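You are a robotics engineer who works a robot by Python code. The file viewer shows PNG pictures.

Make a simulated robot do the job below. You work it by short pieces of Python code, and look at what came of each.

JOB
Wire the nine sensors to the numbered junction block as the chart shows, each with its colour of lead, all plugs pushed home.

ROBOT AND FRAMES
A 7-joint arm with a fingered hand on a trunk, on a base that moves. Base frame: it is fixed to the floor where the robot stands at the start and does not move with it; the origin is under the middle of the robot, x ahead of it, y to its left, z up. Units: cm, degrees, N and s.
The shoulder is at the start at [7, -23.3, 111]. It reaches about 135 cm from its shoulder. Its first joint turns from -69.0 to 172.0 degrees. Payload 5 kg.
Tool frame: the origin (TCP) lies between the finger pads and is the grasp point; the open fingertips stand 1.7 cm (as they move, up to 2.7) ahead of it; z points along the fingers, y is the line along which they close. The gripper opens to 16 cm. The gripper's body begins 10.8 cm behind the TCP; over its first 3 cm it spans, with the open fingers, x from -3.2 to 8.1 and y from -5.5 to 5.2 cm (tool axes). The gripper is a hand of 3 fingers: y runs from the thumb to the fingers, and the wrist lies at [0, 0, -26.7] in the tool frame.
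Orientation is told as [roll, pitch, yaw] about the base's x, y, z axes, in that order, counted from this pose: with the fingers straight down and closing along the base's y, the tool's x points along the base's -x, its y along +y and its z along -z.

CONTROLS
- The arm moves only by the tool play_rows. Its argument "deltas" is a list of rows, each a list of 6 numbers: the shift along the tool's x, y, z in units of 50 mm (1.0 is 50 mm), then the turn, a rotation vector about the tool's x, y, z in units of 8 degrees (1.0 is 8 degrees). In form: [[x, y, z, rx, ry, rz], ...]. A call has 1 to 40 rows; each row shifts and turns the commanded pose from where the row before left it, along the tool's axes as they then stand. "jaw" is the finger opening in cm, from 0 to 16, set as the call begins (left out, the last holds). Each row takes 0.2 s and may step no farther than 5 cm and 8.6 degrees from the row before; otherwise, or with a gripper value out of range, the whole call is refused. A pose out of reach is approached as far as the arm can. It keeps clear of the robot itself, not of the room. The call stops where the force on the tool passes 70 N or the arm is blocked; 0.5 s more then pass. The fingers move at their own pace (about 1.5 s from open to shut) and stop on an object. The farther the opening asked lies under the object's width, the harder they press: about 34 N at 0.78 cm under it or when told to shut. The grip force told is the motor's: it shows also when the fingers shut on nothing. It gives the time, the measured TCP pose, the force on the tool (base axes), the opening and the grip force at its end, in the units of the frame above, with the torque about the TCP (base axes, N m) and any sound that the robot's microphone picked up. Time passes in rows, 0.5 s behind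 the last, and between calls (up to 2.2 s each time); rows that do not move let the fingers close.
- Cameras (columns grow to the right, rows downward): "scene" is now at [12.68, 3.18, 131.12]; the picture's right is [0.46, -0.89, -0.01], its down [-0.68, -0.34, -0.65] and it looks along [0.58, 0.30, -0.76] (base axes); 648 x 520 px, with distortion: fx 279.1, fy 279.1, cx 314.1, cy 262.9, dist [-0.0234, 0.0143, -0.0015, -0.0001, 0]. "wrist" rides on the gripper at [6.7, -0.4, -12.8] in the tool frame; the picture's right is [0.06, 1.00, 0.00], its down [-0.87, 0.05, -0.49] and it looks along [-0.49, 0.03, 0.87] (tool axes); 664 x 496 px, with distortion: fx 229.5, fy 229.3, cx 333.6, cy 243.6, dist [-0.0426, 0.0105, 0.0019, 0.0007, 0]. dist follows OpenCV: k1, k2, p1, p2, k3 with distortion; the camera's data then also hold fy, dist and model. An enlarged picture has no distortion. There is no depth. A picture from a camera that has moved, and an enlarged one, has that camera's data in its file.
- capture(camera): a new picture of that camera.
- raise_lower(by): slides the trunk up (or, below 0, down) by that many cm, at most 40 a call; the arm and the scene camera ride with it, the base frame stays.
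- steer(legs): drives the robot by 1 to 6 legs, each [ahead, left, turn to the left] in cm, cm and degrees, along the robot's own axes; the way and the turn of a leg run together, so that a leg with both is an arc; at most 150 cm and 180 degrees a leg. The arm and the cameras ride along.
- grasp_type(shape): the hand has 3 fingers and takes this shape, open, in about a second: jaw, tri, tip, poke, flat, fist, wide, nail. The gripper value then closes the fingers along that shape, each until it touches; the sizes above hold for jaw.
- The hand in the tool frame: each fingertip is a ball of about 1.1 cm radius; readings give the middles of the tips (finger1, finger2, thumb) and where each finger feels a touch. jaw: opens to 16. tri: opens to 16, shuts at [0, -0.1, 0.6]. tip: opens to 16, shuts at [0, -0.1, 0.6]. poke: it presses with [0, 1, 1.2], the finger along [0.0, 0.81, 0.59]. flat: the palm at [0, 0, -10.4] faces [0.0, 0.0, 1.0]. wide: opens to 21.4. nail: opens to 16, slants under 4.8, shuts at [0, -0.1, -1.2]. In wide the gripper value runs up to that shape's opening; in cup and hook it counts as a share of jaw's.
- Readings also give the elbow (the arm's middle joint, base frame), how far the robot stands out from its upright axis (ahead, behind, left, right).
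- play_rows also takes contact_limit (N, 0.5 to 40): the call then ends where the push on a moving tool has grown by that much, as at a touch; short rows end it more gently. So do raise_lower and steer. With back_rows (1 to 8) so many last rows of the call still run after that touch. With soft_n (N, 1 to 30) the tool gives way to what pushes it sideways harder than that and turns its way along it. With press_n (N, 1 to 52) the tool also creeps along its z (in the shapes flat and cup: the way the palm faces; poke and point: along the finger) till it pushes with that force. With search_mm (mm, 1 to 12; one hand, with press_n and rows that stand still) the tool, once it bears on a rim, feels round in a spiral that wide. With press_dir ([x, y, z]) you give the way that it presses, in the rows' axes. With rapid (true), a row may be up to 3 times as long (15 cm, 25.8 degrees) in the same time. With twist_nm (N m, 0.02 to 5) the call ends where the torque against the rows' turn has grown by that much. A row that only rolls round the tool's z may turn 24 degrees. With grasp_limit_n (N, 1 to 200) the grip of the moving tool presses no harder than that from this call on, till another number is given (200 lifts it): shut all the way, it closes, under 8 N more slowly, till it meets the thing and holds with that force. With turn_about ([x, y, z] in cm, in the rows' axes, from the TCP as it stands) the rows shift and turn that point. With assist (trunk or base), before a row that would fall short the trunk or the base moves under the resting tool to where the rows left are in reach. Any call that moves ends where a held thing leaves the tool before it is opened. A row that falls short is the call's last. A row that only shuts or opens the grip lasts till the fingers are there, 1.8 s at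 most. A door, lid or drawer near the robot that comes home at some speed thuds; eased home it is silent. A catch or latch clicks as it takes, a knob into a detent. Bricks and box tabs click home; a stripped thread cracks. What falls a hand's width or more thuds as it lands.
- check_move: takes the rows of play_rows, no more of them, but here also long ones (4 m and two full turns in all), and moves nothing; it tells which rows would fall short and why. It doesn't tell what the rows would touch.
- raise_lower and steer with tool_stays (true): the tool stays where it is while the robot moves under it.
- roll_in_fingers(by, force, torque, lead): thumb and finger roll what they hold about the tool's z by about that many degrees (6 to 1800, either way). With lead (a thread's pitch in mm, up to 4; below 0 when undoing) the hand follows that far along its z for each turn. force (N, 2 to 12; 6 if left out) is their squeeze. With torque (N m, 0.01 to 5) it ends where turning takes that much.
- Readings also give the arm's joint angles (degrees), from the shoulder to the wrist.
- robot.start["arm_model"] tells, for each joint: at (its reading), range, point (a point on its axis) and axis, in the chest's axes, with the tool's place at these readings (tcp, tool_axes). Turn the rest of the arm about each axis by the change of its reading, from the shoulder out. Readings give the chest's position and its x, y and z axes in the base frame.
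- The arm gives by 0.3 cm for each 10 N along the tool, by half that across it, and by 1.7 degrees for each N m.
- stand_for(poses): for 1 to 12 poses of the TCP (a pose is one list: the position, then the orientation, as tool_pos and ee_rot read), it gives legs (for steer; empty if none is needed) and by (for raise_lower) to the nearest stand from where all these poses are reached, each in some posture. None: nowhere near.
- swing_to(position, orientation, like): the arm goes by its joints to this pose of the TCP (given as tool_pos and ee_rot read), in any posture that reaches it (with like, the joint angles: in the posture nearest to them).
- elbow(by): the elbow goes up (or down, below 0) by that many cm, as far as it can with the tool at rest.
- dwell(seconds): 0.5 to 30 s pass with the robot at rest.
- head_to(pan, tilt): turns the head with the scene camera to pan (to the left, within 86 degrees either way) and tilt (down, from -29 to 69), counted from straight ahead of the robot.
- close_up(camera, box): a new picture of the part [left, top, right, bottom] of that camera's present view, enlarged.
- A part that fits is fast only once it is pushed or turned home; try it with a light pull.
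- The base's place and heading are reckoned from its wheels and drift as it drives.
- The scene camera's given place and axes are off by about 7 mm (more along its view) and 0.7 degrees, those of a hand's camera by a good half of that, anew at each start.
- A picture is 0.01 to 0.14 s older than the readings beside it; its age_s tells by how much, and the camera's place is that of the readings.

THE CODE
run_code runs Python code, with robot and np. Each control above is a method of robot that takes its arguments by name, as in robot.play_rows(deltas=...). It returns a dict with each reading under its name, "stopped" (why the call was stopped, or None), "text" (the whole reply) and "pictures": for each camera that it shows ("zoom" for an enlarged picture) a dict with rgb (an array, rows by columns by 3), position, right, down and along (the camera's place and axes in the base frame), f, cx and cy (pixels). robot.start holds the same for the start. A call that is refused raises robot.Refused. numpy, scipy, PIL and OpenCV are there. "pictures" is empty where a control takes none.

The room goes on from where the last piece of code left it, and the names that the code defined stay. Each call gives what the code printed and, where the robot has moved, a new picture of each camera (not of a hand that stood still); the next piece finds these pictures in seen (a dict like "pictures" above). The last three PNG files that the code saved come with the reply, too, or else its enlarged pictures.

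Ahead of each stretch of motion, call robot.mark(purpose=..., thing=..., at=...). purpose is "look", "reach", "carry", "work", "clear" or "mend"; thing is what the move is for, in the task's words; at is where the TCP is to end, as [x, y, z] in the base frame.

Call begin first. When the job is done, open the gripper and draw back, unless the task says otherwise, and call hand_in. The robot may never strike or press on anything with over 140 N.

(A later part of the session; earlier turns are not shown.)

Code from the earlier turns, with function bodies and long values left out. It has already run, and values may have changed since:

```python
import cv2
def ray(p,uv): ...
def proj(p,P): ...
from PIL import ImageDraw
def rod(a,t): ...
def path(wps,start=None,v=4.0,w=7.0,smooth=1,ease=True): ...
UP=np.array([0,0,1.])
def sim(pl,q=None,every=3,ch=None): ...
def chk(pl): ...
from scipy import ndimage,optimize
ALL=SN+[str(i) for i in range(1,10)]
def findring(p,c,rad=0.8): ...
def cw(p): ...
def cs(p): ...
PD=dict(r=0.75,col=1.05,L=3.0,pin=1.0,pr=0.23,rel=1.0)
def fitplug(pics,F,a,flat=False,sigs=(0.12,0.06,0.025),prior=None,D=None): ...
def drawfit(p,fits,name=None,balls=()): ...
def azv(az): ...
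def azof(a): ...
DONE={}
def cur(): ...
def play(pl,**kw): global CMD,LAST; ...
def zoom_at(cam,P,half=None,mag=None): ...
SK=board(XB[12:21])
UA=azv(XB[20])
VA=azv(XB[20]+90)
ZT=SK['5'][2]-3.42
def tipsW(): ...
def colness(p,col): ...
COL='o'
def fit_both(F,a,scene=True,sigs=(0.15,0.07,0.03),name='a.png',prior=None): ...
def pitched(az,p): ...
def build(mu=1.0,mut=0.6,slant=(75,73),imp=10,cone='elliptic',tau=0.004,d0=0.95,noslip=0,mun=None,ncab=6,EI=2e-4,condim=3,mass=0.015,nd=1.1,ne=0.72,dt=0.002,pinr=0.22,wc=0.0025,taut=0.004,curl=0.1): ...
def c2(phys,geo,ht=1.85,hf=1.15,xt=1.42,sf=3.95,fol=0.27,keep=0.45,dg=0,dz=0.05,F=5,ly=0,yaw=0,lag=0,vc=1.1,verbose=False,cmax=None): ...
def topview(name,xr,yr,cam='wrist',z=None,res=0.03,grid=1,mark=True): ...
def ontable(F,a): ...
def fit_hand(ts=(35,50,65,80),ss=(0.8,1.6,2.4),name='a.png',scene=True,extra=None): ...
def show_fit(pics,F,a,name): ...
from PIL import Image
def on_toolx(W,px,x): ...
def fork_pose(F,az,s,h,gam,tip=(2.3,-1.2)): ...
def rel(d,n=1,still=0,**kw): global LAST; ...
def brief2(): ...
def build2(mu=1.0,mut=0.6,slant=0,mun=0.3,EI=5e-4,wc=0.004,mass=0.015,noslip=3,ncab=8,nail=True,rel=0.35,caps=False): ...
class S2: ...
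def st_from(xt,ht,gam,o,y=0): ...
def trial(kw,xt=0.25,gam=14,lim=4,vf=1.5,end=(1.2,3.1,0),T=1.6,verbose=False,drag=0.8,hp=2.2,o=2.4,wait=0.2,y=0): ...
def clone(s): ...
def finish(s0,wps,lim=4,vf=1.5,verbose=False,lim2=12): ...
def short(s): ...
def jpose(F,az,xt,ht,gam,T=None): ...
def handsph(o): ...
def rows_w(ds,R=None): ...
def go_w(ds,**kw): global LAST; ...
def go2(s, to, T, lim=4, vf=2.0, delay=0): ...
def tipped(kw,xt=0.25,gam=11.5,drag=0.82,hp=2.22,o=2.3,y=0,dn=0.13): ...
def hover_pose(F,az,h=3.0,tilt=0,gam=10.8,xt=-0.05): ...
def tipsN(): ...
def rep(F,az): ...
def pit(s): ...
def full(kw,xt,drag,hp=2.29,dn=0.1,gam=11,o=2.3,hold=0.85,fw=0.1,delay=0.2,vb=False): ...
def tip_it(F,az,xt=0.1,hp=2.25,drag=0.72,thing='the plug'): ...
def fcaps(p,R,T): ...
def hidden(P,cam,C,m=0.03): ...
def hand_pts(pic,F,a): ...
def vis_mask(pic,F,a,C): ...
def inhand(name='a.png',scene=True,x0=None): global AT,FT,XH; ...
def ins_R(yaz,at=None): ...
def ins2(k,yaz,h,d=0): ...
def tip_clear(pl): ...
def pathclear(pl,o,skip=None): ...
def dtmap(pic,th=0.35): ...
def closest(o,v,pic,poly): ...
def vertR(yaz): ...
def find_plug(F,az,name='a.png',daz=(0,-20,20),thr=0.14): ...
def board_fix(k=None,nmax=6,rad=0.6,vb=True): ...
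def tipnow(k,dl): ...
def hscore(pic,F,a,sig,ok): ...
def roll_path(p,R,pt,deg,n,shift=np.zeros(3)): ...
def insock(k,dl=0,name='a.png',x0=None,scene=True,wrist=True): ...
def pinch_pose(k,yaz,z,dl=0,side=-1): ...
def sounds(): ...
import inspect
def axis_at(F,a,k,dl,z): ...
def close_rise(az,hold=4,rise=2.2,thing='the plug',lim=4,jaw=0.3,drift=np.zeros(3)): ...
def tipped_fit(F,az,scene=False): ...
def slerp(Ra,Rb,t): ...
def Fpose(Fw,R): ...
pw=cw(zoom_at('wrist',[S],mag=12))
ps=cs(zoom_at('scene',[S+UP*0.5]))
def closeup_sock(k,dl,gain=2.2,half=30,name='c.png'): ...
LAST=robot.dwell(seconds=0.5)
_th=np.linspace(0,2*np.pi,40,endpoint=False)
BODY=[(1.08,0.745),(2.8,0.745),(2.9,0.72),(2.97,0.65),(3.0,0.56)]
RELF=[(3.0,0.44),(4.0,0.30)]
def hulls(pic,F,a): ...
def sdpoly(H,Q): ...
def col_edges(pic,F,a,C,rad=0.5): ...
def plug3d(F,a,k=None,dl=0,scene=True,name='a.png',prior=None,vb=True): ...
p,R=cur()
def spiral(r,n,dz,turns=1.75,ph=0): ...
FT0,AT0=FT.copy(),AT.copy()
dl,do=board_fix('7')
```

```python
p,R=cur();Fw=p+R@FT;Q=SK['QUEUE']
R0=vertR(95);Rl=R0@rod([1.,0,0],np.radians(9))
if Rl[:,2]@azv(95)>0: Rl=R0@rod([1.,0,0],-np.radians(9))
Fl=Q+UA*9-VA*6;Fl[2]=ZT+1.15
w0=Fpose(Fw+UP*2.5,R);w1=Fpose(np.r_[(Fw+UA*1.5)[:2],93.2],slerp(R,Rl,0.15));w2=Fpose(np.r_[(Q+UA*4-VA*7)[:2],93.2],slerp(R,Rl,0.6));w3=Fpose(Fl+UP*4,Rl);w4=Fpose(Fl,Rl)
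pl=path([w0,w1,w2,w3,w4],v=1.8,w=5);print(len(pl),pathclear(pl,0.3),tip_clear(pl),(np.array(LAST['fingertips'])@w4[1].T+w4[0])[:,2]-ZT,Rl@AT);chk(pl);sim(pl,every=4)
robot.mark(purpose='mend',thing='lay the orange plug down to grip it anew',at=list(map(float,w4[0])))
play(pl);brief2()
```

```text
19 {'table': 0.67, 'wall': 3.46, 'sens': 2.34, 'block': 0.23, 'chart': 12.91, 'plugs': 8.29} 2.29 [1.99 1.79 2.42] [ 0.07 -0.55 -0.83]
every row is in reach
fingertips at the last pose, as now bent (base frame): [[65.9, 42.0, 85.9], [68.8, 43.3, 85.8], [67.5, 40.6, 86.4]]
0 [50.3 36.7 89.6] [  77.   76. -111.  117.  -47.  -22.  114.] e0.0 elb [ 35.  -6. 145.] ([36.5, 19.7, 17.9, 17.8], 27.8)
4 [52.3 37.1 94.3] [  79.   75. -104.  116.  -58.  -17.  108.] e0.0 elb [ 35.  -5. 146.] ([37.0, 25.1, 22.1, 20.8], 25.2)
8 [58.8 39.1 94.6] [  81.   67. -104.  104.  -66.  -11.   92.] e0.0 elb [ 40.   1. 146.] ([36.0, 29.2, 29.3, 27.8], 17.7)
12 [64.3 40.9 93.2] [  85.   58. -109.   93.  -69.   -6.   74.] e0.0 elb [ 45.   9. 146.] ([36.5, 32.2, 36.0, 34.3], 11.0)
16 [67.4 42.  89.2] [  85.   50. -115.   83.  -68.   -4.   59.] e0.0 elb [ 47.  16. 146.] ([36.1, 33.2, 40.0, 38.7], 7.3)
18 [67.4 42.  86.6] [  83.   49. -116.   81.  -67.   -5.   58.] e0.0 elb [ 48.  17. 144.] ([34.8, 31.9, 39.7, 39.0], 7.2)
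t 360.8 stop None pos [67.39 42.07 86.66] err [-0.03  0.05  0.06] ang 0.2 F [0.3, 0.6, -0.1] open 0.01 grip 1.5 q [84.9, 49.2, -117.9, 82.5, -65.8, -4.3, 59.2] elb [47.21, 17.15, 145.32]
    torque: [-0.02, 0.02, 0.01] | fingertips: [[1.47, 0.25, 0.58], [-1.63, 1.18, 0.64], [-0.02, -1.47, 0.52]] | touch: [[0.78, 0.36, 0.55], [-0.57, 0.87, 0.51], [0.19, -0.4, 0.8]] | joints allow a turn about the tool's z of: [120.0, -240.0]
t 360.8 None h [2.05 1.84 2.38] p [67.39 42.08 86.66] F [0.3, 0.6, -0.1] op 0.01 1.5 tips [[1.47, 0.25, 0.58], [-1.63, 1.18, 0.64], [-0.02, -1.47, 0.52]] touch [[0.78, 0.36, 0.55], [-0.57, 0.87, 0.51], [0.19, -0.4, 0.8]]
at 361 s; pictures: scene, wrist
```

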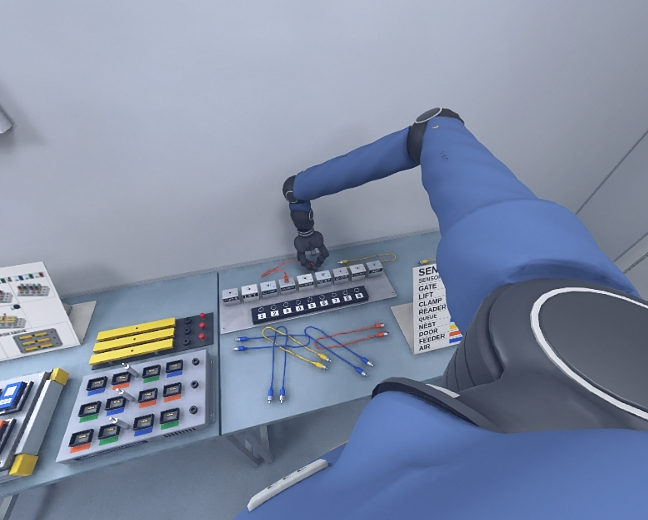

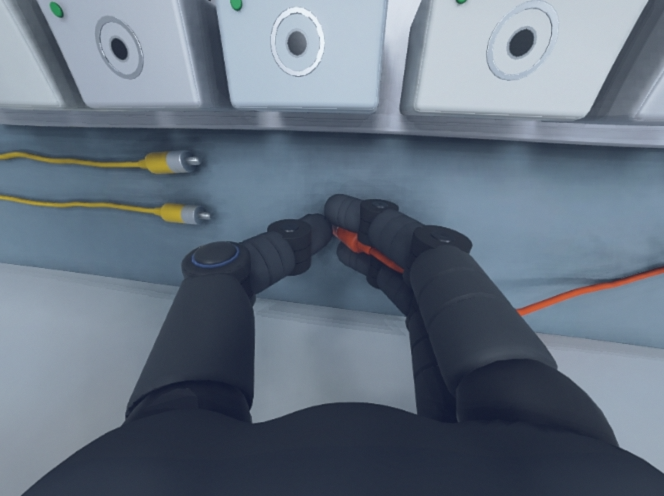

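```python
import mujoco,time
def poseB(az,gam,o,var=2,lat=0.0,roll=0.0):
    """orientation for the pinch pick-up, and the tool points: nail corner of the tipping finger, middle of the pinch gap"""
    sx=1 if var==1 else -1;yf=1.1+o/2;th=np.array([0,-yf-0.1,0.5]);fp=np.array([-1.5*sx,yf,0.62]);n=fp-th;L=np.linalg.norm(n);n/=L
    mid=th+n*(L/2+0.1);cor=np.array([sx*0.92,yf-0.22,1.8])
    # in the tool frame: 'up' is perpendicular to the closed pinch line (roll 0) and leans by gam
    nc=np.array([-0.467*sx,0.88,0.05]);nc/=np.linalg.norm(nc);z=np.array([0,0,1.]);z=z-nc*(z@nc);z/=np.linalg.norm(z);m=np.cross(nc,z);m*=np.sign(m[0]*sx)
    g=np.radians(gam);dn=z*np.cos(g)-m*np.sin(g);dn=dn+nc*np.radians(roll);dn/=np.linalg.norm(dn)
    fw=cor-mid+nc*lat;fw-=dn*(fw@dn);fw/=np.linalg.norm(fw);a=azv(az)
    R=np.stack([a,-UP,np.cross(a,-UP)],1)@np.stack([fw,dn,np.cross(fw,dn)],0)
    return R,cor,mid
_M3={}
def build3(R,mu=0.6,mun=0.4,mut=0.6,cd=4,rf=0.87,rt=1.07,EI=3e-4,wc=0.003,mass=0.015,noslip=2,tors=0.002):
    def finger(n,x,sg,r,nw,ny,nz,sl,z0):
        sl=np.radians(sl);d=np.array([0,-sg*np.sin(sl),np.cos(sl)]);j=-d*0.0255;c=np.array([0,-sg*ny,nz])/100-d*0.006;k=j+np.array([0,sg*0.02,-0.038])
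        return f'''<body name="{n}" pos="{x/100} 0 {z0/100}" gravcomp="1"><joint name="{n}" type="slide" axis="0 {sg} 0" damping="60" armature="0.1"/><joint name="{n}z" type="slide" axis="0 0 1" stiffness="5000" damping="40" armature="0.1"/><inertial pos="0 0 0" mass="0.03" diaginertia="1e-5 1e-5 1e-5"/>
<geom name="{n}" type="capsule" fromto="0 0 0 0 {j[1]} {j[2]}" size="{r/100}" friction="{mu} {tors} 0.0001" condim="{cd}" priority="1" solref="0.008 1" solimp="0.9 0.985 0.002 0.5 2" contype="2" conaffinity="5"/>
<geom type="capsule" fromto="0 {k[1]} {k[2]} 0 {j[1]} {j[2]}" size="{r/100}" friction="{mu}" priority="1" contype="2" conaffinity="5"/>
<geom name="{n}n" type="box" pos="0 {c[1]} {c[2]}" xyaxes="1 0 0 0 {d[1]} {d[2]}" size="{nw/100} 0.006 0.0005" friction="{mun} 0.002 0.0001" priority="2" contype="2" conaffinity="5"/></body>'''
    L=0.03;nc=6
    cab=''.join(f'<body pos="{-0.026 if i==0 else -L} 0 0"><joint type="ball" stiffness="{EI/L}" damping="2e-4" armature="2e-6"/><geom type="capsule" fromto="0 0 0 {-L} 0 0" size="0.002" mass="{wc}" friction="{mut}" contype="4" conaffinity="3"/>' for i in range(nc))+'</body>'*nc
    xy=' '.join(map(str,np.r_[R[:,0],R[:,1]]))
    return mujoco.MjModel.from_xml_string(f'''<mujoco><option timestep="0.001" cone="elliptic" impratio="10" noslip_iterations="{noslip}" integrator="implicitfast" tolerance="1e-7"/><default><geom solref="0.003 1" solimp="0.95 0.99 0.0005"/></default><worldbody>
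<geom name="table" type="plane" size="1 1 1" friction="{mut}" contype="1" conaffinity="6"/>
<body name="plug" pos="-0.014 0 0.00745"><freejoint/><geom name="body" type="cylinder" fromto="0.014 0 0 -0.016 0 0" size="0.00745" mass="{mass}" friction="{mut}" contype="4" conaffinity="3"/>
<geom name="pin" type="capsule" fromto="0.014 0 0 0.0213 0 0" size="0.0022" mass="0.0003" friction="{mut}" contype="4" conaffinity="3"/><geom name="rel" type="capsule" fromto="-0.016 0 0 -0.023 0 0" size="0.0035" mass="0.0003" friction="{mut}" contype="4" conaffinity="3"/>{cab}</body>
<body name="hand" gravcomp="1"><joint name="hx" type="slide" axis="1 0 0" damping="250" armature="2"/><joint name="hy" type="slide" axis="0 1 0" damping="250" armature="2"/><joint name="hz" type="slide" axis="0 0 1" damping="180" armature="2"/><inertial pos="0 0 0" mass="0.5" diaginertia="0.001 0.001 0.001"/>
<body name="tool" xyaxes="{xy}" gravcomp="1">{finger('f1',1.5,1,rf,0.58,0.22,1.16,43,0.62)}{finger('f2',-1.5,1,rf,0.58,0.22,1.16,43,0.62)}{finger('th',0,-1,rt,0.75,-0.27,1.3,23,0.5)}</body></body>
</worldbody><actuator><position joint="hx" kp="6000"/><position joint="hy" kp="6000"/><position joint="hz" kp="3000"/><position joint="f1" kp="6000"/><position joint="f2" kp="6000"/><position joint="th" kp="6000"/></actuator></mujoco>''')
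class S3:
    def __init__(s,R,p,o,**kw):
        s.R=R;s.m=build3(R,**kw);s.d=mujoco.MjData(s.m);s.p=np.array(p,float);s.f=np.array([1.1+o/2]*2+[1.2+o/2]);s.b=s.m.body('plug').id
        s.j=[s.m.jnt_qposadr[s.m.joint(k).id] for k in ('hx','hy','hz','f1','f2','th')];s.d.qpos[s.j]=np.r_[s.p,s.f]/100;s.ids=[s.m.body(k).id for k in ('f1','f2','th')];s.go([0,0,0],0.15)
    def touch(s):
        t=np.zeros(3);f6=np.zeros(6)
        for i,c in enumerate(s.d.contact[:s.d.ncon]):
            bs={s.m.geom_bodyid[c.geom1],s.m.geom_bodyid[c.geom2]}
            for k in range(3):
                if s.ids[k] in bs and (s.b in bs or 0 in bs): mujoco.mj_contactForce(s.m,s.d,i,f6);t[k]+=f6[0]
        return t
    def go(s,dp,T,lim=None,vf=2.0,mode=0):
        n=int(T/0.005);dp=np.array(dp,float)/n
        for i in range(n):
            s.p+=dp
            if lim:
                t=s.touch()>0.1;F=6000*(s.d.qpos[s.j[3:]]-s.f/100);st=np.clip((lim-F)/lim*2,-0.5,1)*vf*0.005
                if mode==0 and not(t[2] and (t[0] and t[1] or s.f[:2].min()<0.8 and (t[0] or t[1]))): st[t]=0
                s.f=np.maximum(s.f-st,[-0.22,-0.22,0.7])
            s.d.ctrl[:]=np.r_[s.p,s.f]/100;mujoco.mj_step(s.m,s.d,5)
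    def plug(s): M=s.d.xmat[s.b].reshape(3,3);return s.d.xpos[s.b]*100+M[:,0]*1.4,M[:,0]
    def info(s):
        F,a=s.plug();T=s.d.xpos[s.ids]*100;at=s.R.T@a
        return 'pitch %4.0f rel %3.0f yaw %3.0f Fz %.1f s %s y %s N %s'%(np.degrees(np.arcsin(-a[2])),np.degrees(np.arcsin(at[2])),azof(a),F[2],np.round(-(T-F)@a,1),np.round(s.d.qpos[s.j[3:]]*100,1),np.round(s.touch(),1))
def tryB(gam=23,o=1.4,sc=0.28,ly=0,dz=0,drag=0.7,lat=0,roll=0,lim=8,mode=0,vb=False,dn=0.12,**kw):
    R,cor,mid=poseB(0,gam,o,2,lat,roll);s=S3(R,np.array([-sc,ly,1.49+0.4])-R@cor,o,**kw)
    s.go([0,0,-0.48+dz],0.3)
    if vb: print(s.info())
    s.go([drag,0,-dn],0.5);s.go([0,0,0],0.15);p0=np.degrees(np.arcsin(-s.plug()[1][2]))
    if vb: print(s.info(),'mid h',(s.p+R@mid)[2].round(2))
    s.go([0,0,0],0.8,lim,mode=mode)
    if vb: print(s.info())
    s.go([0,0,1.5],0.6,lim,mode=mode);s.go([0,0,1.5],0.6,20,mode=mode)
    if vb: print(s.info())
    F,a=s.plug();T=s.d.xpos[s.ids]*100;ss=-(T-F)@a
    return '%2.0f>%3.0f/%.1f'%(p0,np.degrees(np.arcsin((R.T@a)[2])),(ss[0]+ss[2])/2) if F[2]>1.6 else '%2.0f> ---   '%p0
t0=time.time();print(tryB(vb=True),time.time()-t0)
R,cor,mid=poseB(0,23,1.4);print(np.round(R,2),'tips rel. corner',np.round((np.array([[1.5,1.8,0.62],[-1.5,1.8,0.62],[0,-1.9,0.5]])-cor)@R.T,2))
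```

```text
pitch   -0 rel  23 yaw  -0 Fz 0.7 s [2.3 0.2 3.6] y [1.8 1.8 1.9] N [0. 0. 0.]
pitch   20 rel  43 yaw  -2 Fz 0.7 s [2.1 0.5 3.1] y [1.8 1.8 1.9] N [0.  1.8 1. ] mid h 1.53
pitch   20 rel  43 yaw   3 Fz 0.7 s [2.3 0.8 3.2] y [1.  1.2 2. ] N [ 9.8 12.3  8.9]
pitch   26 rel  49 yaw  -6 Fz 3.1 s [2.6 1.4 3. ] y [ 0.8 -0.2  1.9] N [21.   0.  21.3]
20> 49/2.8 1.719684362411499
[[-0.69  0.61  0.39]
 [ 0.65  0.76 -0.04]
 [-0.32  0.22 -0.92]] tips rel. corner [[-1.99  1.79  0.35]
 [ 0.07 -0.16  1.32]
 [-3.27 -1.98  0.12]]
at 361 s; pictures: none, as the robot has not moved
```

```python
PH=[dict(mu=0.4,mun=0.3,mut=0.5,cd=3),dict(mu=0.6,mun=0.4,mut=0.6,cd=4),dict(mu=1.0,mun=1.0,mut=0.8,cd=4,rf=0.95,rt=1.1,noslip=0)]
PE=[dict(),dict(sc=0.1),dict(sc=0.45),dict(ly=0.2),dict(ly=-0.2),dict(dz=-0.1),dict(dz=0.07)]
t0=time.time()
for st in (dict(gam=19,o=1.5,drag=0.8),dict(gam=16,o=1.5,drag=0.8,lat=-0.2)):
    print(st)
    for ph in PH:
        print('  ',' | '.join(tryB(**st,**pe,**ph) for pe in PE),flush=True)
print(time.time()-t0)
```

```text
{'gam': 19, 'o': 1.5, 'drag': 0.8}
   -0> ---    | -0> ---    | 17> ---    | -0> ---    | -0> ---    | 26> 28/2.5 | -0> ---   
   -0> ---    | -0> ---    | 22> 40/2.7 | -0> ---    | -0> ---    | 31> 63/2.6 | -0> ---   
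   29> 56/2.6 | -0> 12/1.8 | 28> 53/2.9 | 28> 58/2.6 | 28> 63/2.8 | 30> 63/2.6 | 23> 35/2.5
{'gam': 16, 'o': 1.5, 'drag': 0.8, 'lat': -0.2}
   -0> ---    | -0> ---    | 17> ---    | -0> ---    | -0> ---    | 26> ---    | -0> ---   
   -0> ---    | -0> ---    | 22> 33/2.6 | -0> ---    | -0> ---    | 31> 58/2.7 | -0> ---   
   29> 47/2.7 | -0> 13/1.8 | 28> 32/3.1 | 28> 51/2.6 | 28> 41/2.7 | 30> 50/2.7 | 22> 26/2.5
78.04268312454224
at 361 s; pictures: none, as the robot has not moved
```

```python
def goF(s,dp,T,Fz):
    n=int(T/0.02);dp=np.array(dp,float)/n
    for i in range(n):
        f=3000*(s.d.qpos[s.j[2]]-s.p[2]/100);s.go(dp+[0,0,-np.clip(Fz-f,-5,5)*0.25*0.02],0.02)
def tryB(gam=19,o=1.5,sc=0.3,ly=0,Fz=3,drag=0.75,lat=0,roll=0,lim=8,mode=0,vb=False,**kw):
    R,cor,mid=poseB(0,gam,o,2,lat,roll);s=S3(R,np.array([-sc,ly,1.49+0.1])-R@cor,o,**kw)
    goF(s,[0,0,0],0.6,Fz)
    if vb: print(s.info(),(s.p+R@cor).round(2))
    goF(s,[drag,0,-0.08],0.5,Fz);s.go([0,0,0],0.1);p0=np.degrees(np.arcsin(-s.plug()[1][2]))
    if vb: print(s.info(),'mid h',(s.p+R@mid)[2].round(2))
    if p0<5: return '%2.0f> flat  '%p0
    s.go([0,0,0],0.7,lim,mode=mode)
    if vb: print(s.info())
    s.go([0,0,1.2],0.5,lim,mode=mode);s.go([0,0,1.2],0.5,20,mode=mode)
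    if vb: print(s.info())
    F,a=s.plug();T=s.d.xpos[s.ids]*100;ss=-(T-F)@a
    return '%2.0f>%3.0f/%.1f'%(p0,np.degrees(np.arcsin((R.T@a)[2])),(ss[0]+ss[2])/2) if F[2]>1.4 else '%2.0f> ---   '%p0
print(tryB(vb=True,**PH[1]))
PE=[dict(),dict(sc=0.12),dict(sc=0.5),dict(ly=0.2),dict(ly=-0.2),dict(drag=0.55),dict(drag=0.95)]
t0=time.time()
for st in (dict(),):
    print(st)
    for ph in PH:
        print('  ',' | '.join(tryB(**{**st,**pe,**ph}) for pe in PE),flush=True)
print(time.time()-t0)
```

```text
pitch    0 rel  19 yaw   0 Fz 0.7 s [2.2 0.1 3.6] y [1.8 1.9 2. ] N [0.  2.5 0. ] [-0.3   0.    1.36]
pitch   19 rel  38 yaw  -2 Fz 0.7 s [2.1 0.3 3.2] y [1.9 1.9 1.9] N [0. 2. 0.] mid h 1.71
pitch   19 rel  38 yaw  -5 Fz 0.7 s [2.3 0.6 2.7] y [1.3 0.8 1.4] N [9.6 0.  8.2]
pitch   18 rel  37 yaw  -8 Fz 2.8 s [2.3 1.  2.7] y [ 1.3 -0.2  1.4] N [20.5  0.  20.6]
19> 37/2.5
{}
   -1> flat   | -0> flat   | 14> ---    | -0> flat   | -0> flat   | 14> ---    | -0> flat  
   19> 37/2.5 | -0> flat   | 18> ---    | -0> flat   | -0> flat   | 19> ---    | -0> flat  
   27> 49/2.7 | 29> 52/2.5 | 25> 37/3.2 | 26> 53/2.7 | 26> 43/3.0 | 19> 34/2.8 | 33> 70/2.5
21.511716604232788
at 361 s; pictures: none, as the robot has not moved
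```

```python
dl7=np.array([0.06,-0.01,0.06]);S=SK['7']+dl7
def circ(F,a,s,r,n=90):
    e1=np.cross(a,[0.31,0.87,0.38]);e1/=np.linalg.norm(e1);t=np.linspace(0,2*np.pi,n);return F-a*s+r*(np.outer(np.cos(t),e1)+np.outer(np.sin(t),np.cross(a,e1)))
a_=np.array([-0.07,-0.05,-1.]);a_/=np.linalg.norm(a_);F_=S+np.array([0.01,0.06,-0.16])-a_*0.95
I=Image.fromarray(np.clip(255*(pw['rgb']/255*2)**0.8,0,255).astype(np.uint8)).resize((1328,996),Image.BICUBIC);D=ImageDraw.Draw(I)
for P,c in ((circ(F_,a_,0,0.745),(255,255,0)),(circ(F_,a_,1.08,0.745),(255,0,255)),(circ(F_,a_,2.85,0.745),(255,0,255)),(circ(S,-UP,0,0.42),(0,255,0)),(circ(S,-UP,0,1.0),(0,255,0))):
    for u,v in (proj(pw,P)+0.5)*2-0.5: D.ellipse([u-1.2,v-1.2,u+1.2,v+1.2],fill=c)
I.save('b.png')
d=[findring(ps,SK[n],0.6) for n in ('4','5','6')];print([(np.round(c[0]-SK[n],2),int(c[2])) for c,n in zip(d,'456')]);sh=np.median([c[0]-SK[n] for c,n in zip(d,'456')],0)-dl7
u,v=proj(ps,S)[0].astype(int);I=Image.fromarray(np.clip(255*(ps['rgb']/255*2)**0.8,0,255).astype(np.uint8)).crop((u-40,v-55,u+40,v+25)).resize((880,880),Image.BICUBIC);D=ImageDraw.Draw(I)
for P,c in ((circ(F_,a_,0,0.745,40),(255,255,0)),(circ(F_,a_,1.08,0.745,40),(255,0,255)),(circ(F_,a_,2.85,0.745,40),(255,0,255)),(circ(F_,a_,3.0,0.44,30),(0,255,255)),(circ(S,-UP,0,0.42,30),(0,255,0)),(circ(S,-UP,0,1.0,40),(0,255,0))):
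    for x,y in (proj(ps,P+sh)-[u-40,v-55]+0.5)*11-0.5: D.ellipse([x-1.5,y-1.5,x+1.5,y+1.5],fill=c)
I.save('c.png')
```

```text
[(array([ 0.06, -0.02,  0.  ]), 9462), (array([ 0.06, -0.02,  0.  ]), 9241), (array([ 0.06, -0.02,  0.  ]), 8108)]
at 361 s; pictures: b.png, c.png
```

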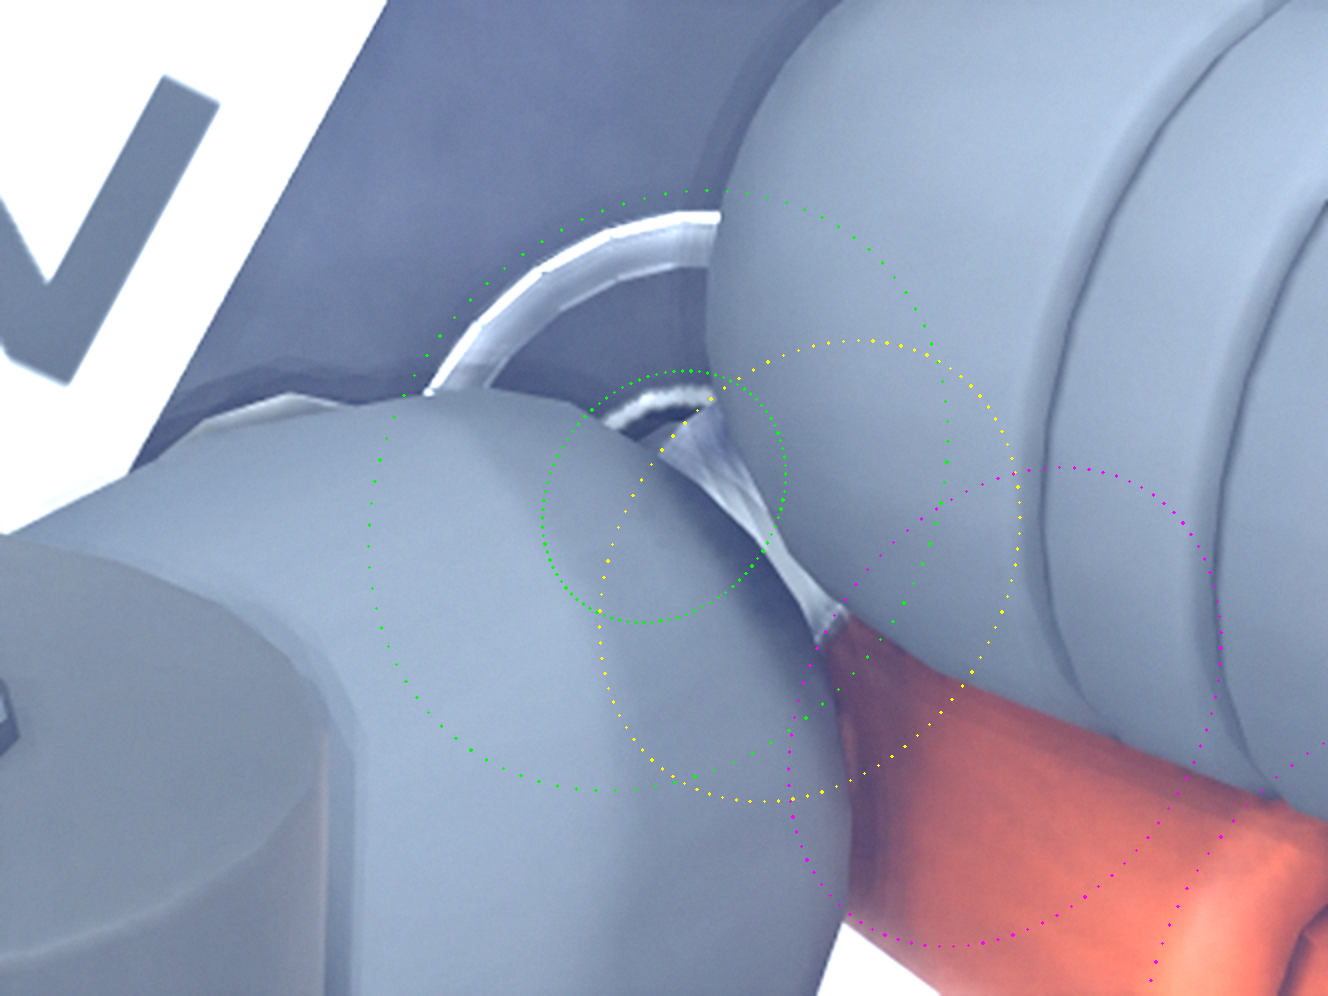

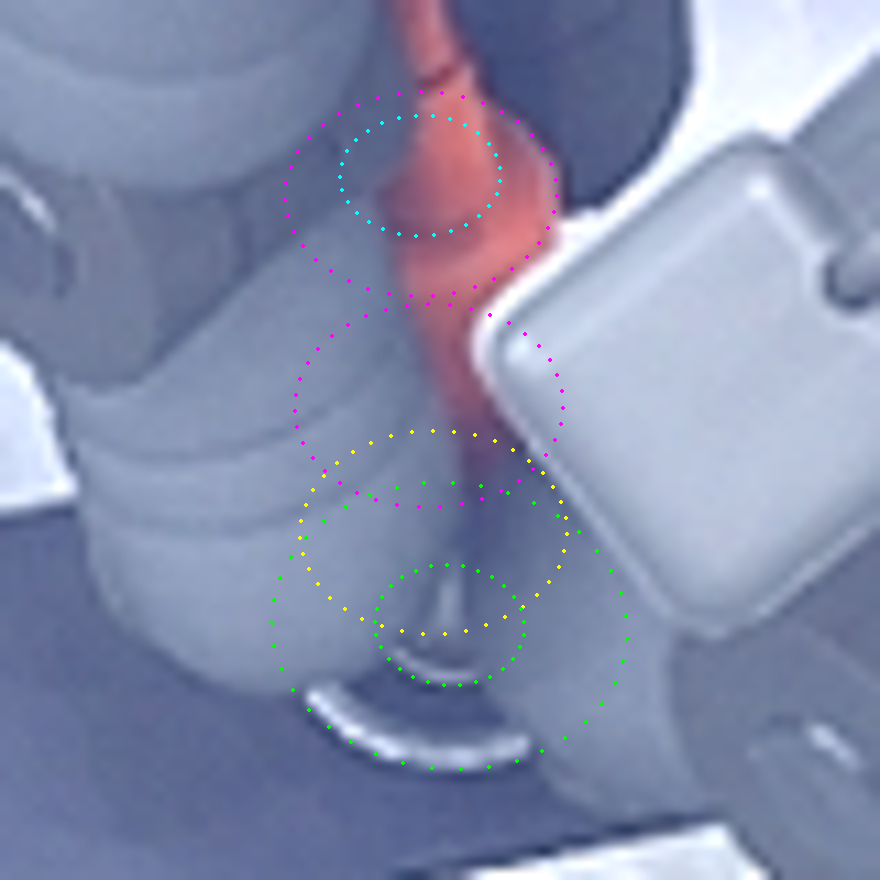

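```python
p,R=cur();a=azv(275)
robot.mark(purpose='mend',thing='lay the orange plug down to grip it anew',at=list(map(float,p+UP*1.0)))
go_w([-UP*0.3+a*0.3,-UP*0.1+a*0.4,a*0.4,a*0.2,0*a],jaw=4.0);brief2()
pz=cw(zoom_at('wrist',[p+a*2-UP*2,p-a*5-UP*2],mag=4));Image.fromarray(pz['rgb'].astype(np.uint8)).save('a.png')
```

```text
t 362.2 None h [1.1  1.11 2.15] p [67.49 40.6  86.17] F [-1.3, -0.4, 2.7] op 4.53 0.1 tips [[1.47, 3.58, 0.54], [-1.52, 3.33, 0.56], [-0.07, -3.2, 0.52]] touch [[1.24, 3.45, 1.38], [-1.24, 3.33, 1.2], None]
at 362 s; pictures: scene, wrist, a.png
```

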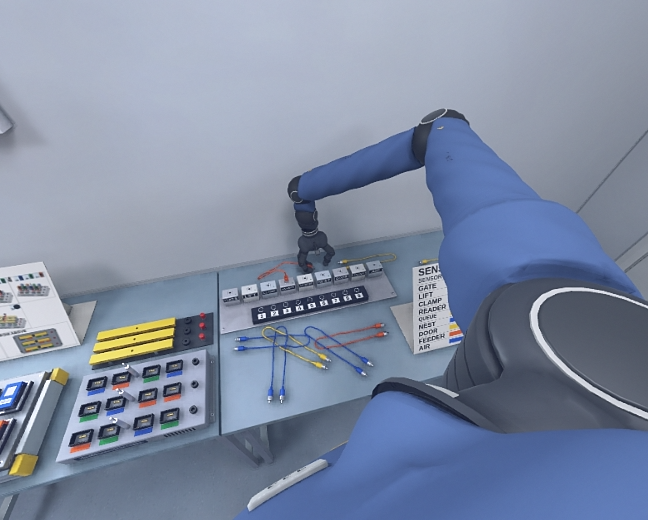

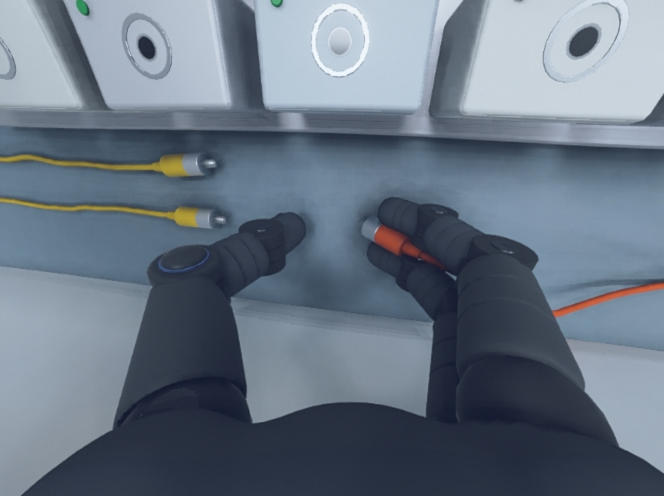

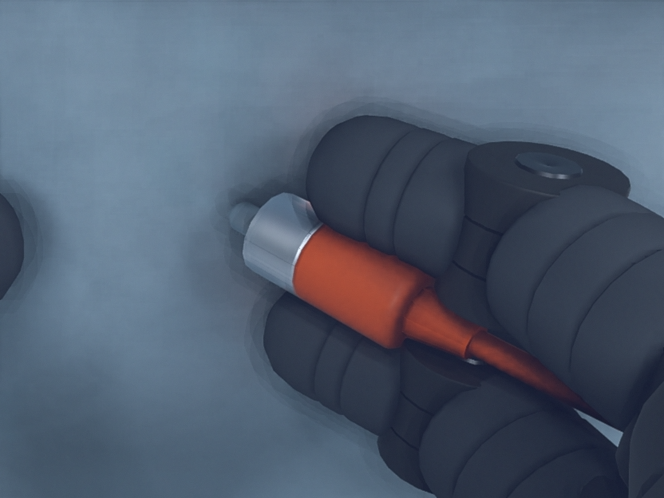

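```python
go_w([UP*0.4-a*0.3,UP*0.5-a*0.4,UP*0.5-a*0.3,0*a]);brief2();p,R=cur()
pz=cw(zoom_at('wrist',[p+a*2-UP*2,p-a*5-UP*2],mag=4));Image.fromarray(pz['rgb'].astype(np.uint8)).save('a.png')
```

```text
t 363.5 None h [2.29 2.41 3.46] p [67.47 41.59 87.47] F [0.0, 0.1, -0.5] op 3.9 0.0 tips [[1.44, 2.81, 0.76], [-1.51, 2.93, 0.6], [-0.07, -3.2, 0.52]] touch [[0.72, 2.75, 0.39], [-0.7, 2.89, 0.28], None]
at 364 s; pictures: scene, wrist, a.png
```

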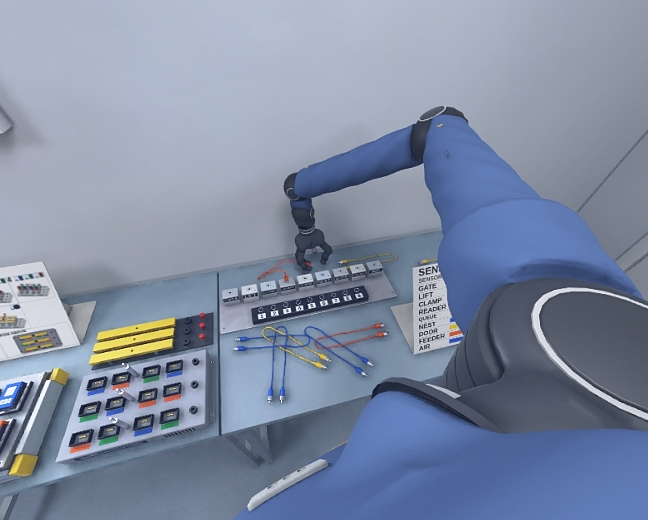

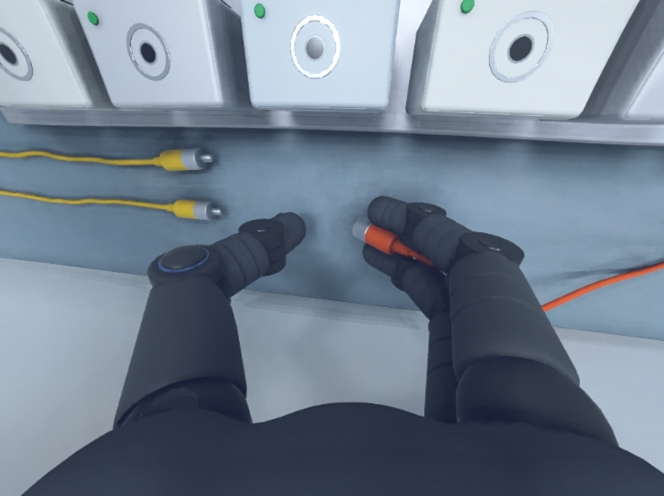

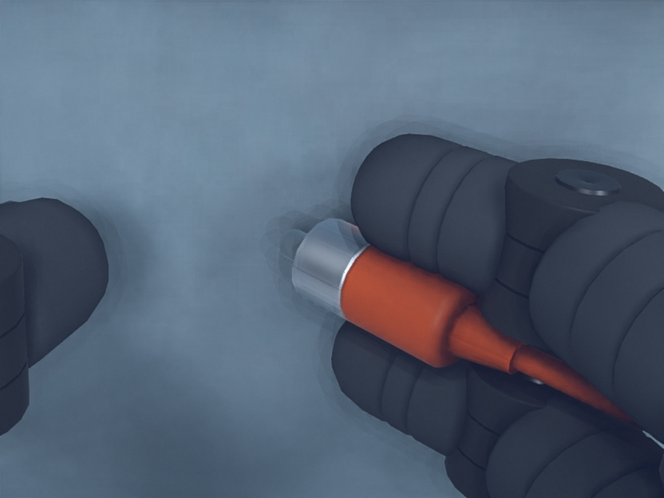

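```python
p,R=cur();T=np.array(LAST['fingertips']);at=np.array([0,-np.cos(0.85),np.sin(0.85)]);Ft=np.array([0,2.87,0.68])+at*1.1+np.array([0,-0.3,-0.3])
Fq,aq=fit_both(p+R@Ft,R@at,scene=False,prior=lambda F,a:2*((R.T@(F-p))[0]+0.03)**2+6*((R.T@a)[0])**2)
print('pin tip h',(Fq+aq*0.95)[2]-ZT)
```

```text
plug F [67.37 43.08 85.73] a [ 0.05 -0.75 -0.66] pitch 41.5 az -85.9 score 0.18 | tool F [-0.03  1.75  1.49] a [ 0.01 -0.64  0.77] | s [ 1.22  1.45 -2.4 ] rad [1.52 1.51 4.43]
pin tip h 1.100378756298852
at 364 s; pictures: a.png
```

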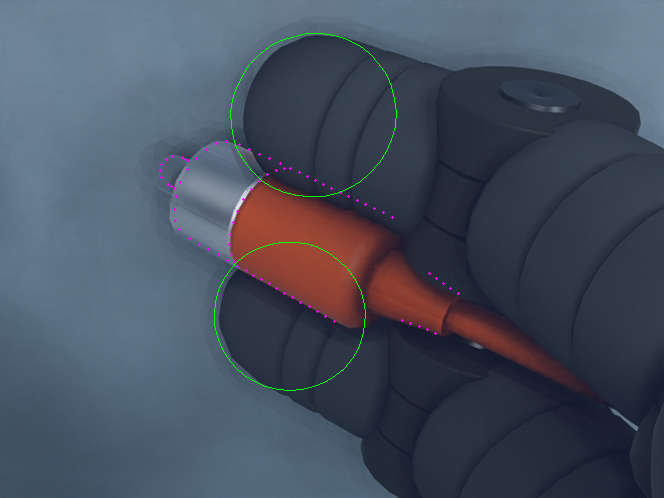

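```python
p,R=cur();R2=vertR(95)@rod([1.,0,0],np.radians(28))
if R2[:,2]@azv(95)<0: R2=vertR(95)@rod([1.,0,0],-np.radians(28))
fm=p+R@np.array([0,2.87,0.68]);fm[2]=ZT+3.25;fm=fm+azv(275)*0.5;p2=fm-R2@np.array([0,1.7,0.6])
pl=path([((p+p2)/2+UP*0.9,slerp(R,R2,0.4)),(p2,R2)],v=1.5,w=7);print(len(pl),pathclear(pl,1.2),[round((q+Q_@np.array([0,-2.3,0.5]))[2]-ZT,1) for q,Q_ in pl]);chk(pl);sim(pl)
robot.mark(purpose='mend',thing='slide the orange plug down in the fingers',at=list(map(float,p2)))
play(pl+[pl[-1]],jaw=1.2);brief2();p,R=cur()
pz=cw(zoom_at('wrist',[p+R@np.array([0,-1,3]),p+R@np.array([0,3,-2])],mag=5));Image.fromarray(pz['rgb'].astype(np.uint8)).save('a.png')
```

```text
8 {'table': 0.55, 'wall': 3.37, 'sens': 4.21, 'block': 12.02, 'chart': 25.28, 'plugs': 8.44} [np.float64(3.3), np.float64(3.3), np.float64(3.4), np.float64(3.2), np.float64(2.8), np.float64(2.2), np.float64(1.8), np.float64(1.5)]
every row is in reach
fingertips at the last pose, as now bent (base frame): [[65.7, 45.0, 87.9], [68.6, 45.2, 88.0], [67.6, 39.6, 85.1]]
0 [67.5 41.6 87.5] [  85.   50. -117.   82.  -66.   -4.   58.] e0.0 elb [ 48.  16. 145.] ([35.9, 32.7, 39.6, 38.7], 7.1)
3 [67.5 41.8 88. ] [  81.   58. -111.   85.  -56.    2.   51.] e0.0 elb [ 45.   9. 144.] ([34.5, 29.2, 35.2, 35.1], 8.0)
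6 [67.4 42.  87.2] [  73.   65. -104.   84.  -43.   14.   45.] e0.0 elb [ 41.   3. 142.] ([32.1, 24.5, 30.3, 31.0], 8.2)
7 [67.4 42.  87. ] [  71.   66. -102.   83.  -40.   17.   44.] e0.0 elb [ 40.   2. 141.] ([31.5, 23.5, 29.2, 30.3], 8.2)
t 365.6 stop None pos [67.53 42.07 87.02] err [0.1  0.04 0.04] ang 0.5 F [0.0, -0.3, 1.2] open 1.44 grip 1.5 q [76.2, 65.7, -109.3, 84.3, -37.7, 17.3, 45.6] elb [40.32, 2.52, 142.59]
    torque: [-0.01, 0.02, -0.02] | fingertips: [[1.48, 1.7, 0.58], [-1.46, 1.71, 0.64], [-0.03, -1.9, 0.52]] | touch: [[0.77, 1.7, -0.06], -, -] | joints allow a turn about the tool's z of: [130.0, -230.0]
t 365.6 None h [3.31 3.28 1.67] p [67.52 42.07 87.02] F [0.0, -0.3, 1.2] op 1.44 1.5 tips [[1.48, 1.7, 0.58], [-1.46, 1.71, 0.64], [-0.03, -1.9, 0.52]] touch [[0.77, 1.7, -0.06], None, None]
at 366 s; pictures: scene, wrist, a.png
```

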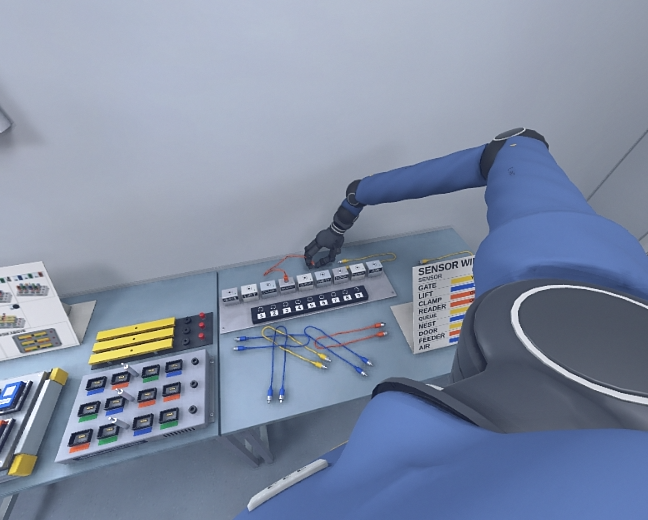

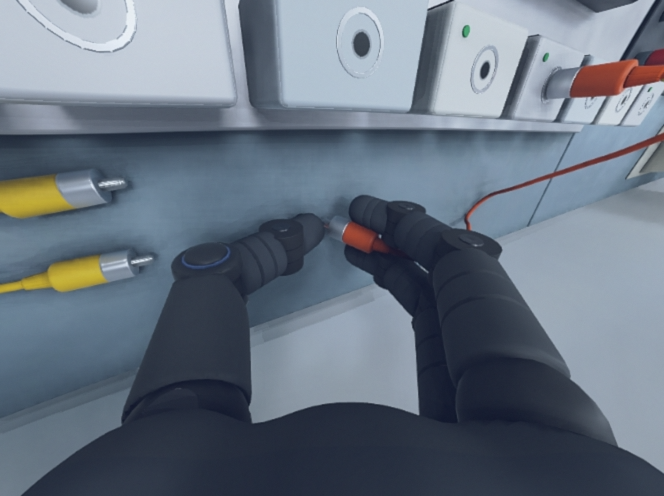

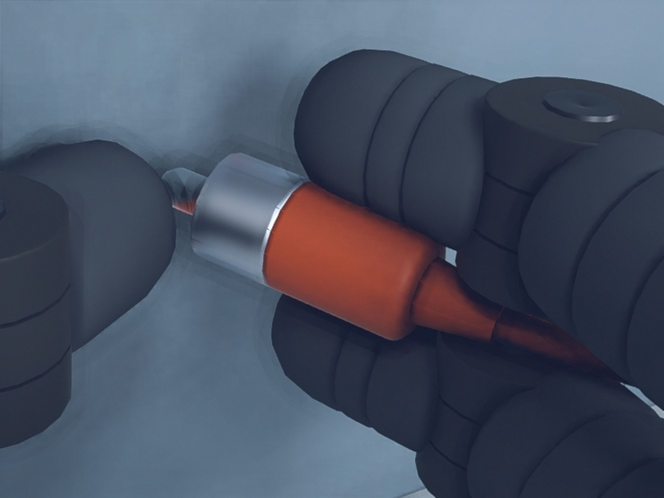

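```python
p,R=cur();at=np.array([0,-np.cos(0.85),np.sin(0.85)]);Ft=np.array([0,1.7,0.6])+at*2.1+np.array([0,-0.3,-0.3])
Fq,aq=fit_both(p+R@Ft,R@at,scene=False,prior=lambda F,a:2*((R.T@(F-p))[0])**2+6*((R.T@a)[0])**2)
print('pin tip h',(Fq+aq*0.95)[2]-ZT)
```

```text
plug F [67.48 42.89 86.01] a [ 0.02 -0.22 -0.98] pitch 77.3 az -85.0 score 0.16 | tool F [-0.03  0.24  1.28] a [ 0.01 -0.66  0.76] | s [ 1.47  1.45 -0.83] rad [1.65 1.58 2.11]
pin tip h 1.0913242890829054
at 366 s; pictures: a.png
```

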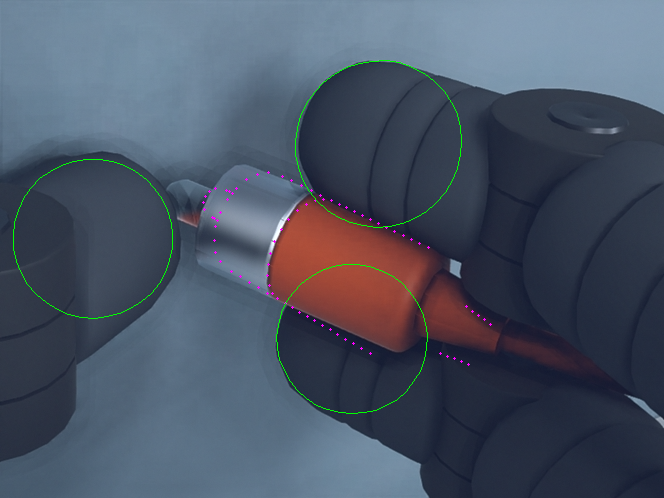

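```python
pz=cw(zoom_at('wrist',[p+R@np.array([0,-1,3]),p+R@np.array([0,3,-2])],mag=5));res=[]
for pt in (36,43,50):
    for s_ in (1.3,1.8,2.3):
        at=np.array([0,-np.cos(np.radians(pt)),np.sin(np.radians(pt))]);Ft=np.array([0,1.7,0.6])+at*s_+np.array([0,-0.3,-0.3])
        res.append(fitplug([pz],p+R@Ft,R@at,sigs=(0.12,0.06,0.03),prior=lambda F,a:2*((R.T@(F-p))[0])**2+6*((R.T@a)[0])**2))
res.sort(key=lambda r:-r[2]);T=tipsW()
for F_,a_,sc in res[:4]: print(round(sc,3),np.round(R.T@(F_-p),2),'pitch',round(np.degrees(np.arcsin((R.T@a_)[2])),1),'s',-(T-F_)@a_,'tip h',round((F_+a_*0.95)[2]-ZT,2))
drawfit(pz,[res[0][:2]],'a.png');Fq,aq=res[0][:2]
```

```text
0.176 [-0.01  0.03  1.2 ] pitch 39.3 s [ 1.66  1.66 -1.07] tip h 1.11
0.162 [-0.03  0.25  1.29] pitch 49.2 s [ 1.48  1.45 -0.82] tip h 1.08
0.162 [-0.03  0.25  1.28] pitch 49.2 s [ 1.47  1.45 -0.83] tip h 1.09
0.162 [-0.03  0.25  1.28] pitch 49.1 s [ 1.48  1.45 -0.83] tip h 1.09
at 366 s; pictures: a.png
```

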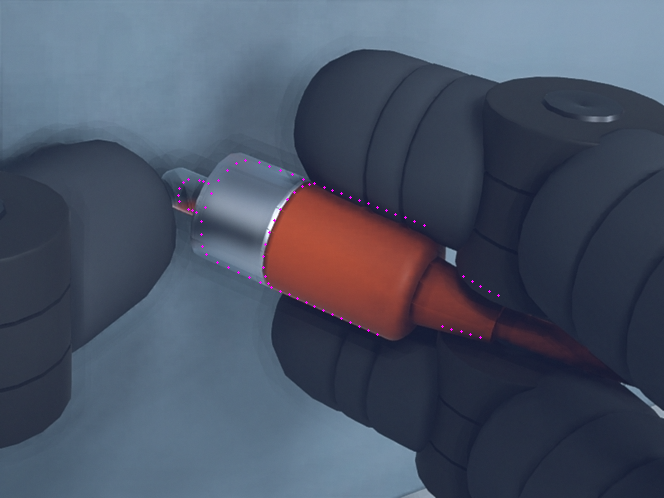

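```python
pz=cw(zoom_at('wrist',[p+R@np.array([0,2,0]),p+R@np.array([0,7,-6]),p+R@np.array([0,9,2])],mag=3));Image.fromarray(np.clip(255*(pz['rgb']/255*2.2)**0.8,0,255).astype(np.uint8)).resize((996,747),Image.BICUBIC).save('a.png')
pz=cs(zoom_at('scene',[p+UP*3]));u,v=proj(pz,p+azv(95)*4+UP*3)[0].astype(int);Image.fromarray(np.clip(255*(pz['rgb']/255*1.6)**0.8,0,255).astype(np.uint8)).crop((u-200,v-150,u+160,v+120)).resize((1080,810),Image.BICUBIC).save('b.png')
```

```text
at 366 s; pictures: a.png, b.png
```

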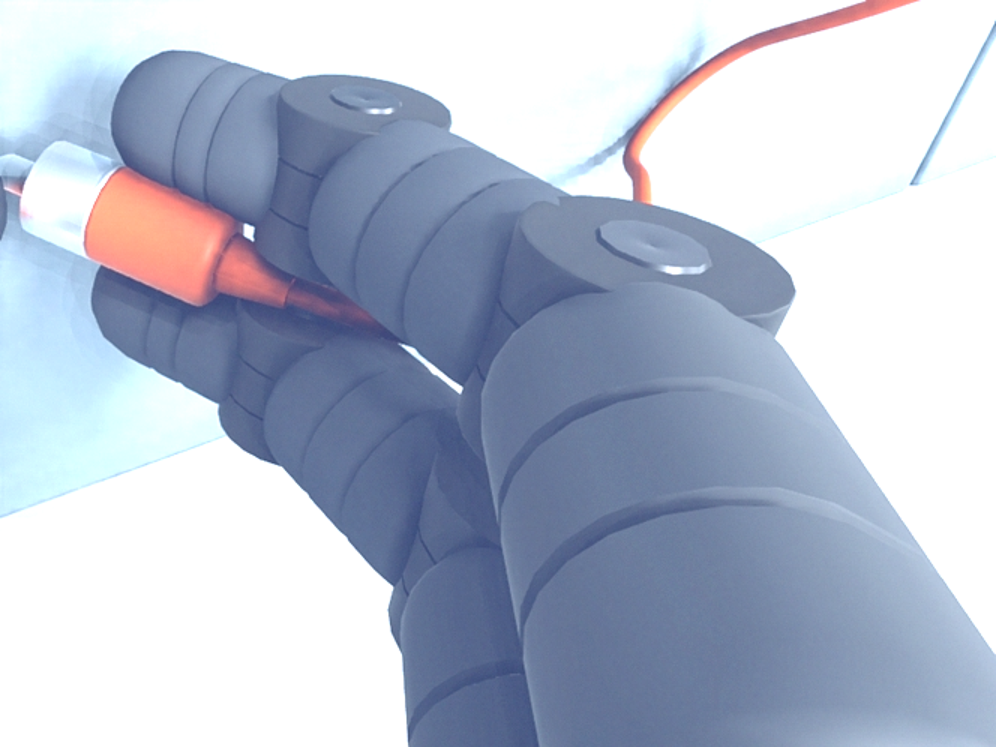

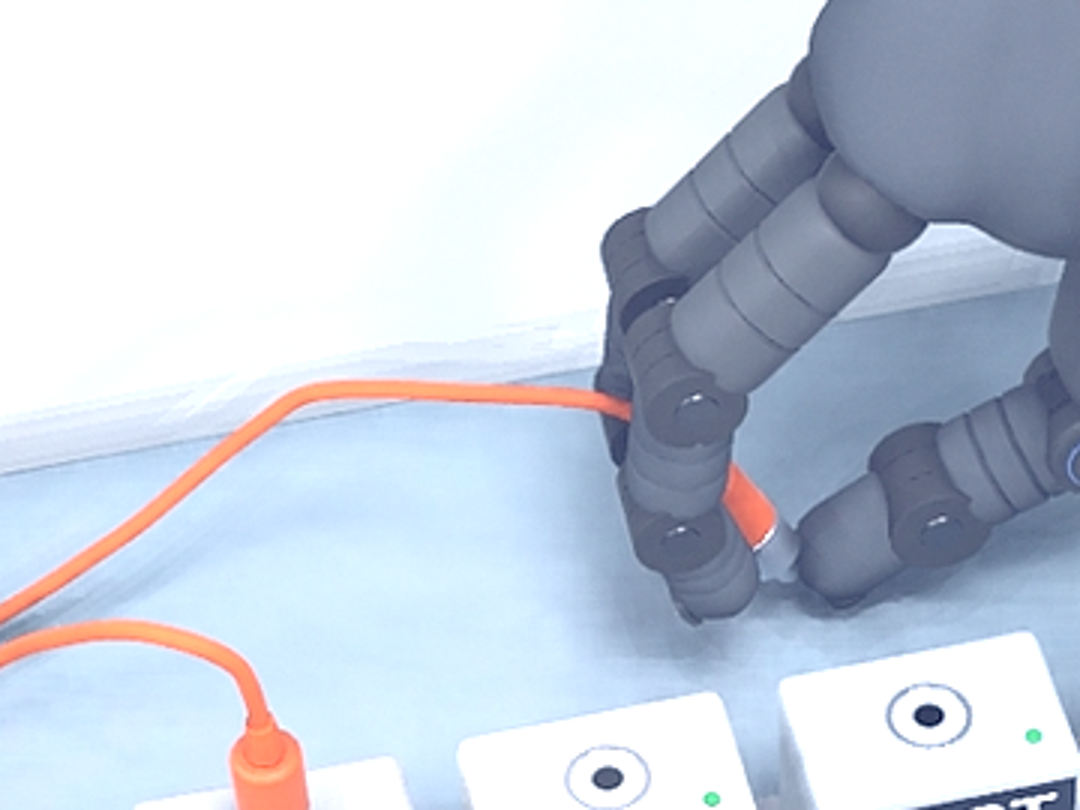

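```python
b=azv(95);go_w([b*0.7+UP*0.3,b*1.0-UP*0.3,b*1.0+UP*0.3,b*0.6-UP*0.3,0*b],jaw=2.0);brief2()
def groovefit(pts=(36,45,55),ss=(1.6,2.2,2.8)):
    p,R=cur();Tn=np.array(LAST['fingertips']);fm=Tn[:2].mean(0)*[0,1,1];pz=cw(zoom_at('wrist',[p+R@np.array([0,-1.5,3]),p+R@np.array([0,3,-2])],mag=5));res=[]
    for pt in pts:
        for s_ in ss:
            at=np.array([0,-np.cos(np.radians(pt)),np.sin(np.radians(pt))]);Ft=fm+at*s_+np.array([0.07,-0.3,-0.3])
            res.append(fitplug([pz],p+R@Ft,R@at,sigs=(0.12,0.06,0.03),prior=lambda F,a:1*((R.T@(F-p))[0]-0.07)**2+4*((R.T@a)[0])**2))
    res.sort(key=lambda r:-r[2]);T=tipsW()
    for F_,a_,sc in res[:2]: print(round(sc,3),np.round(R.T@(F_-p),2),'pitch',round(np.degrees(np.arcsin((R.T@a_)[2])),1),'s',-(T-F_)@a_,'tip h',round((F_+a_*0.95)[2]-ZT,2))
    drawfit(pz,[res[0][:2]],'a.png');return res[0][:2]
Fq,aq=groovefit()
```

```text
t 366.9 None h [3.26 3.26 1.48] p [67.13 45.37 86.92] F [0.8, -1.0, 0.1] op 1.96 0.0 tips [[1.52, 2.08, 0.73], [-1.49, 2.03, 0.71], [-0.02, -2.14, 0.49]] touch None
0.247 [ 0.03 -0.48  1.35] pitch 36.8 s [ 2.4   2.42 -0.82] tip h 0.65
0.247 [ 0.03 -0.48  1.35] pitch 36.8 s [ 2.39  2.41 -0.82] tip h 0.65
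at 367 s; pictures: scene, wrist, a.png
```

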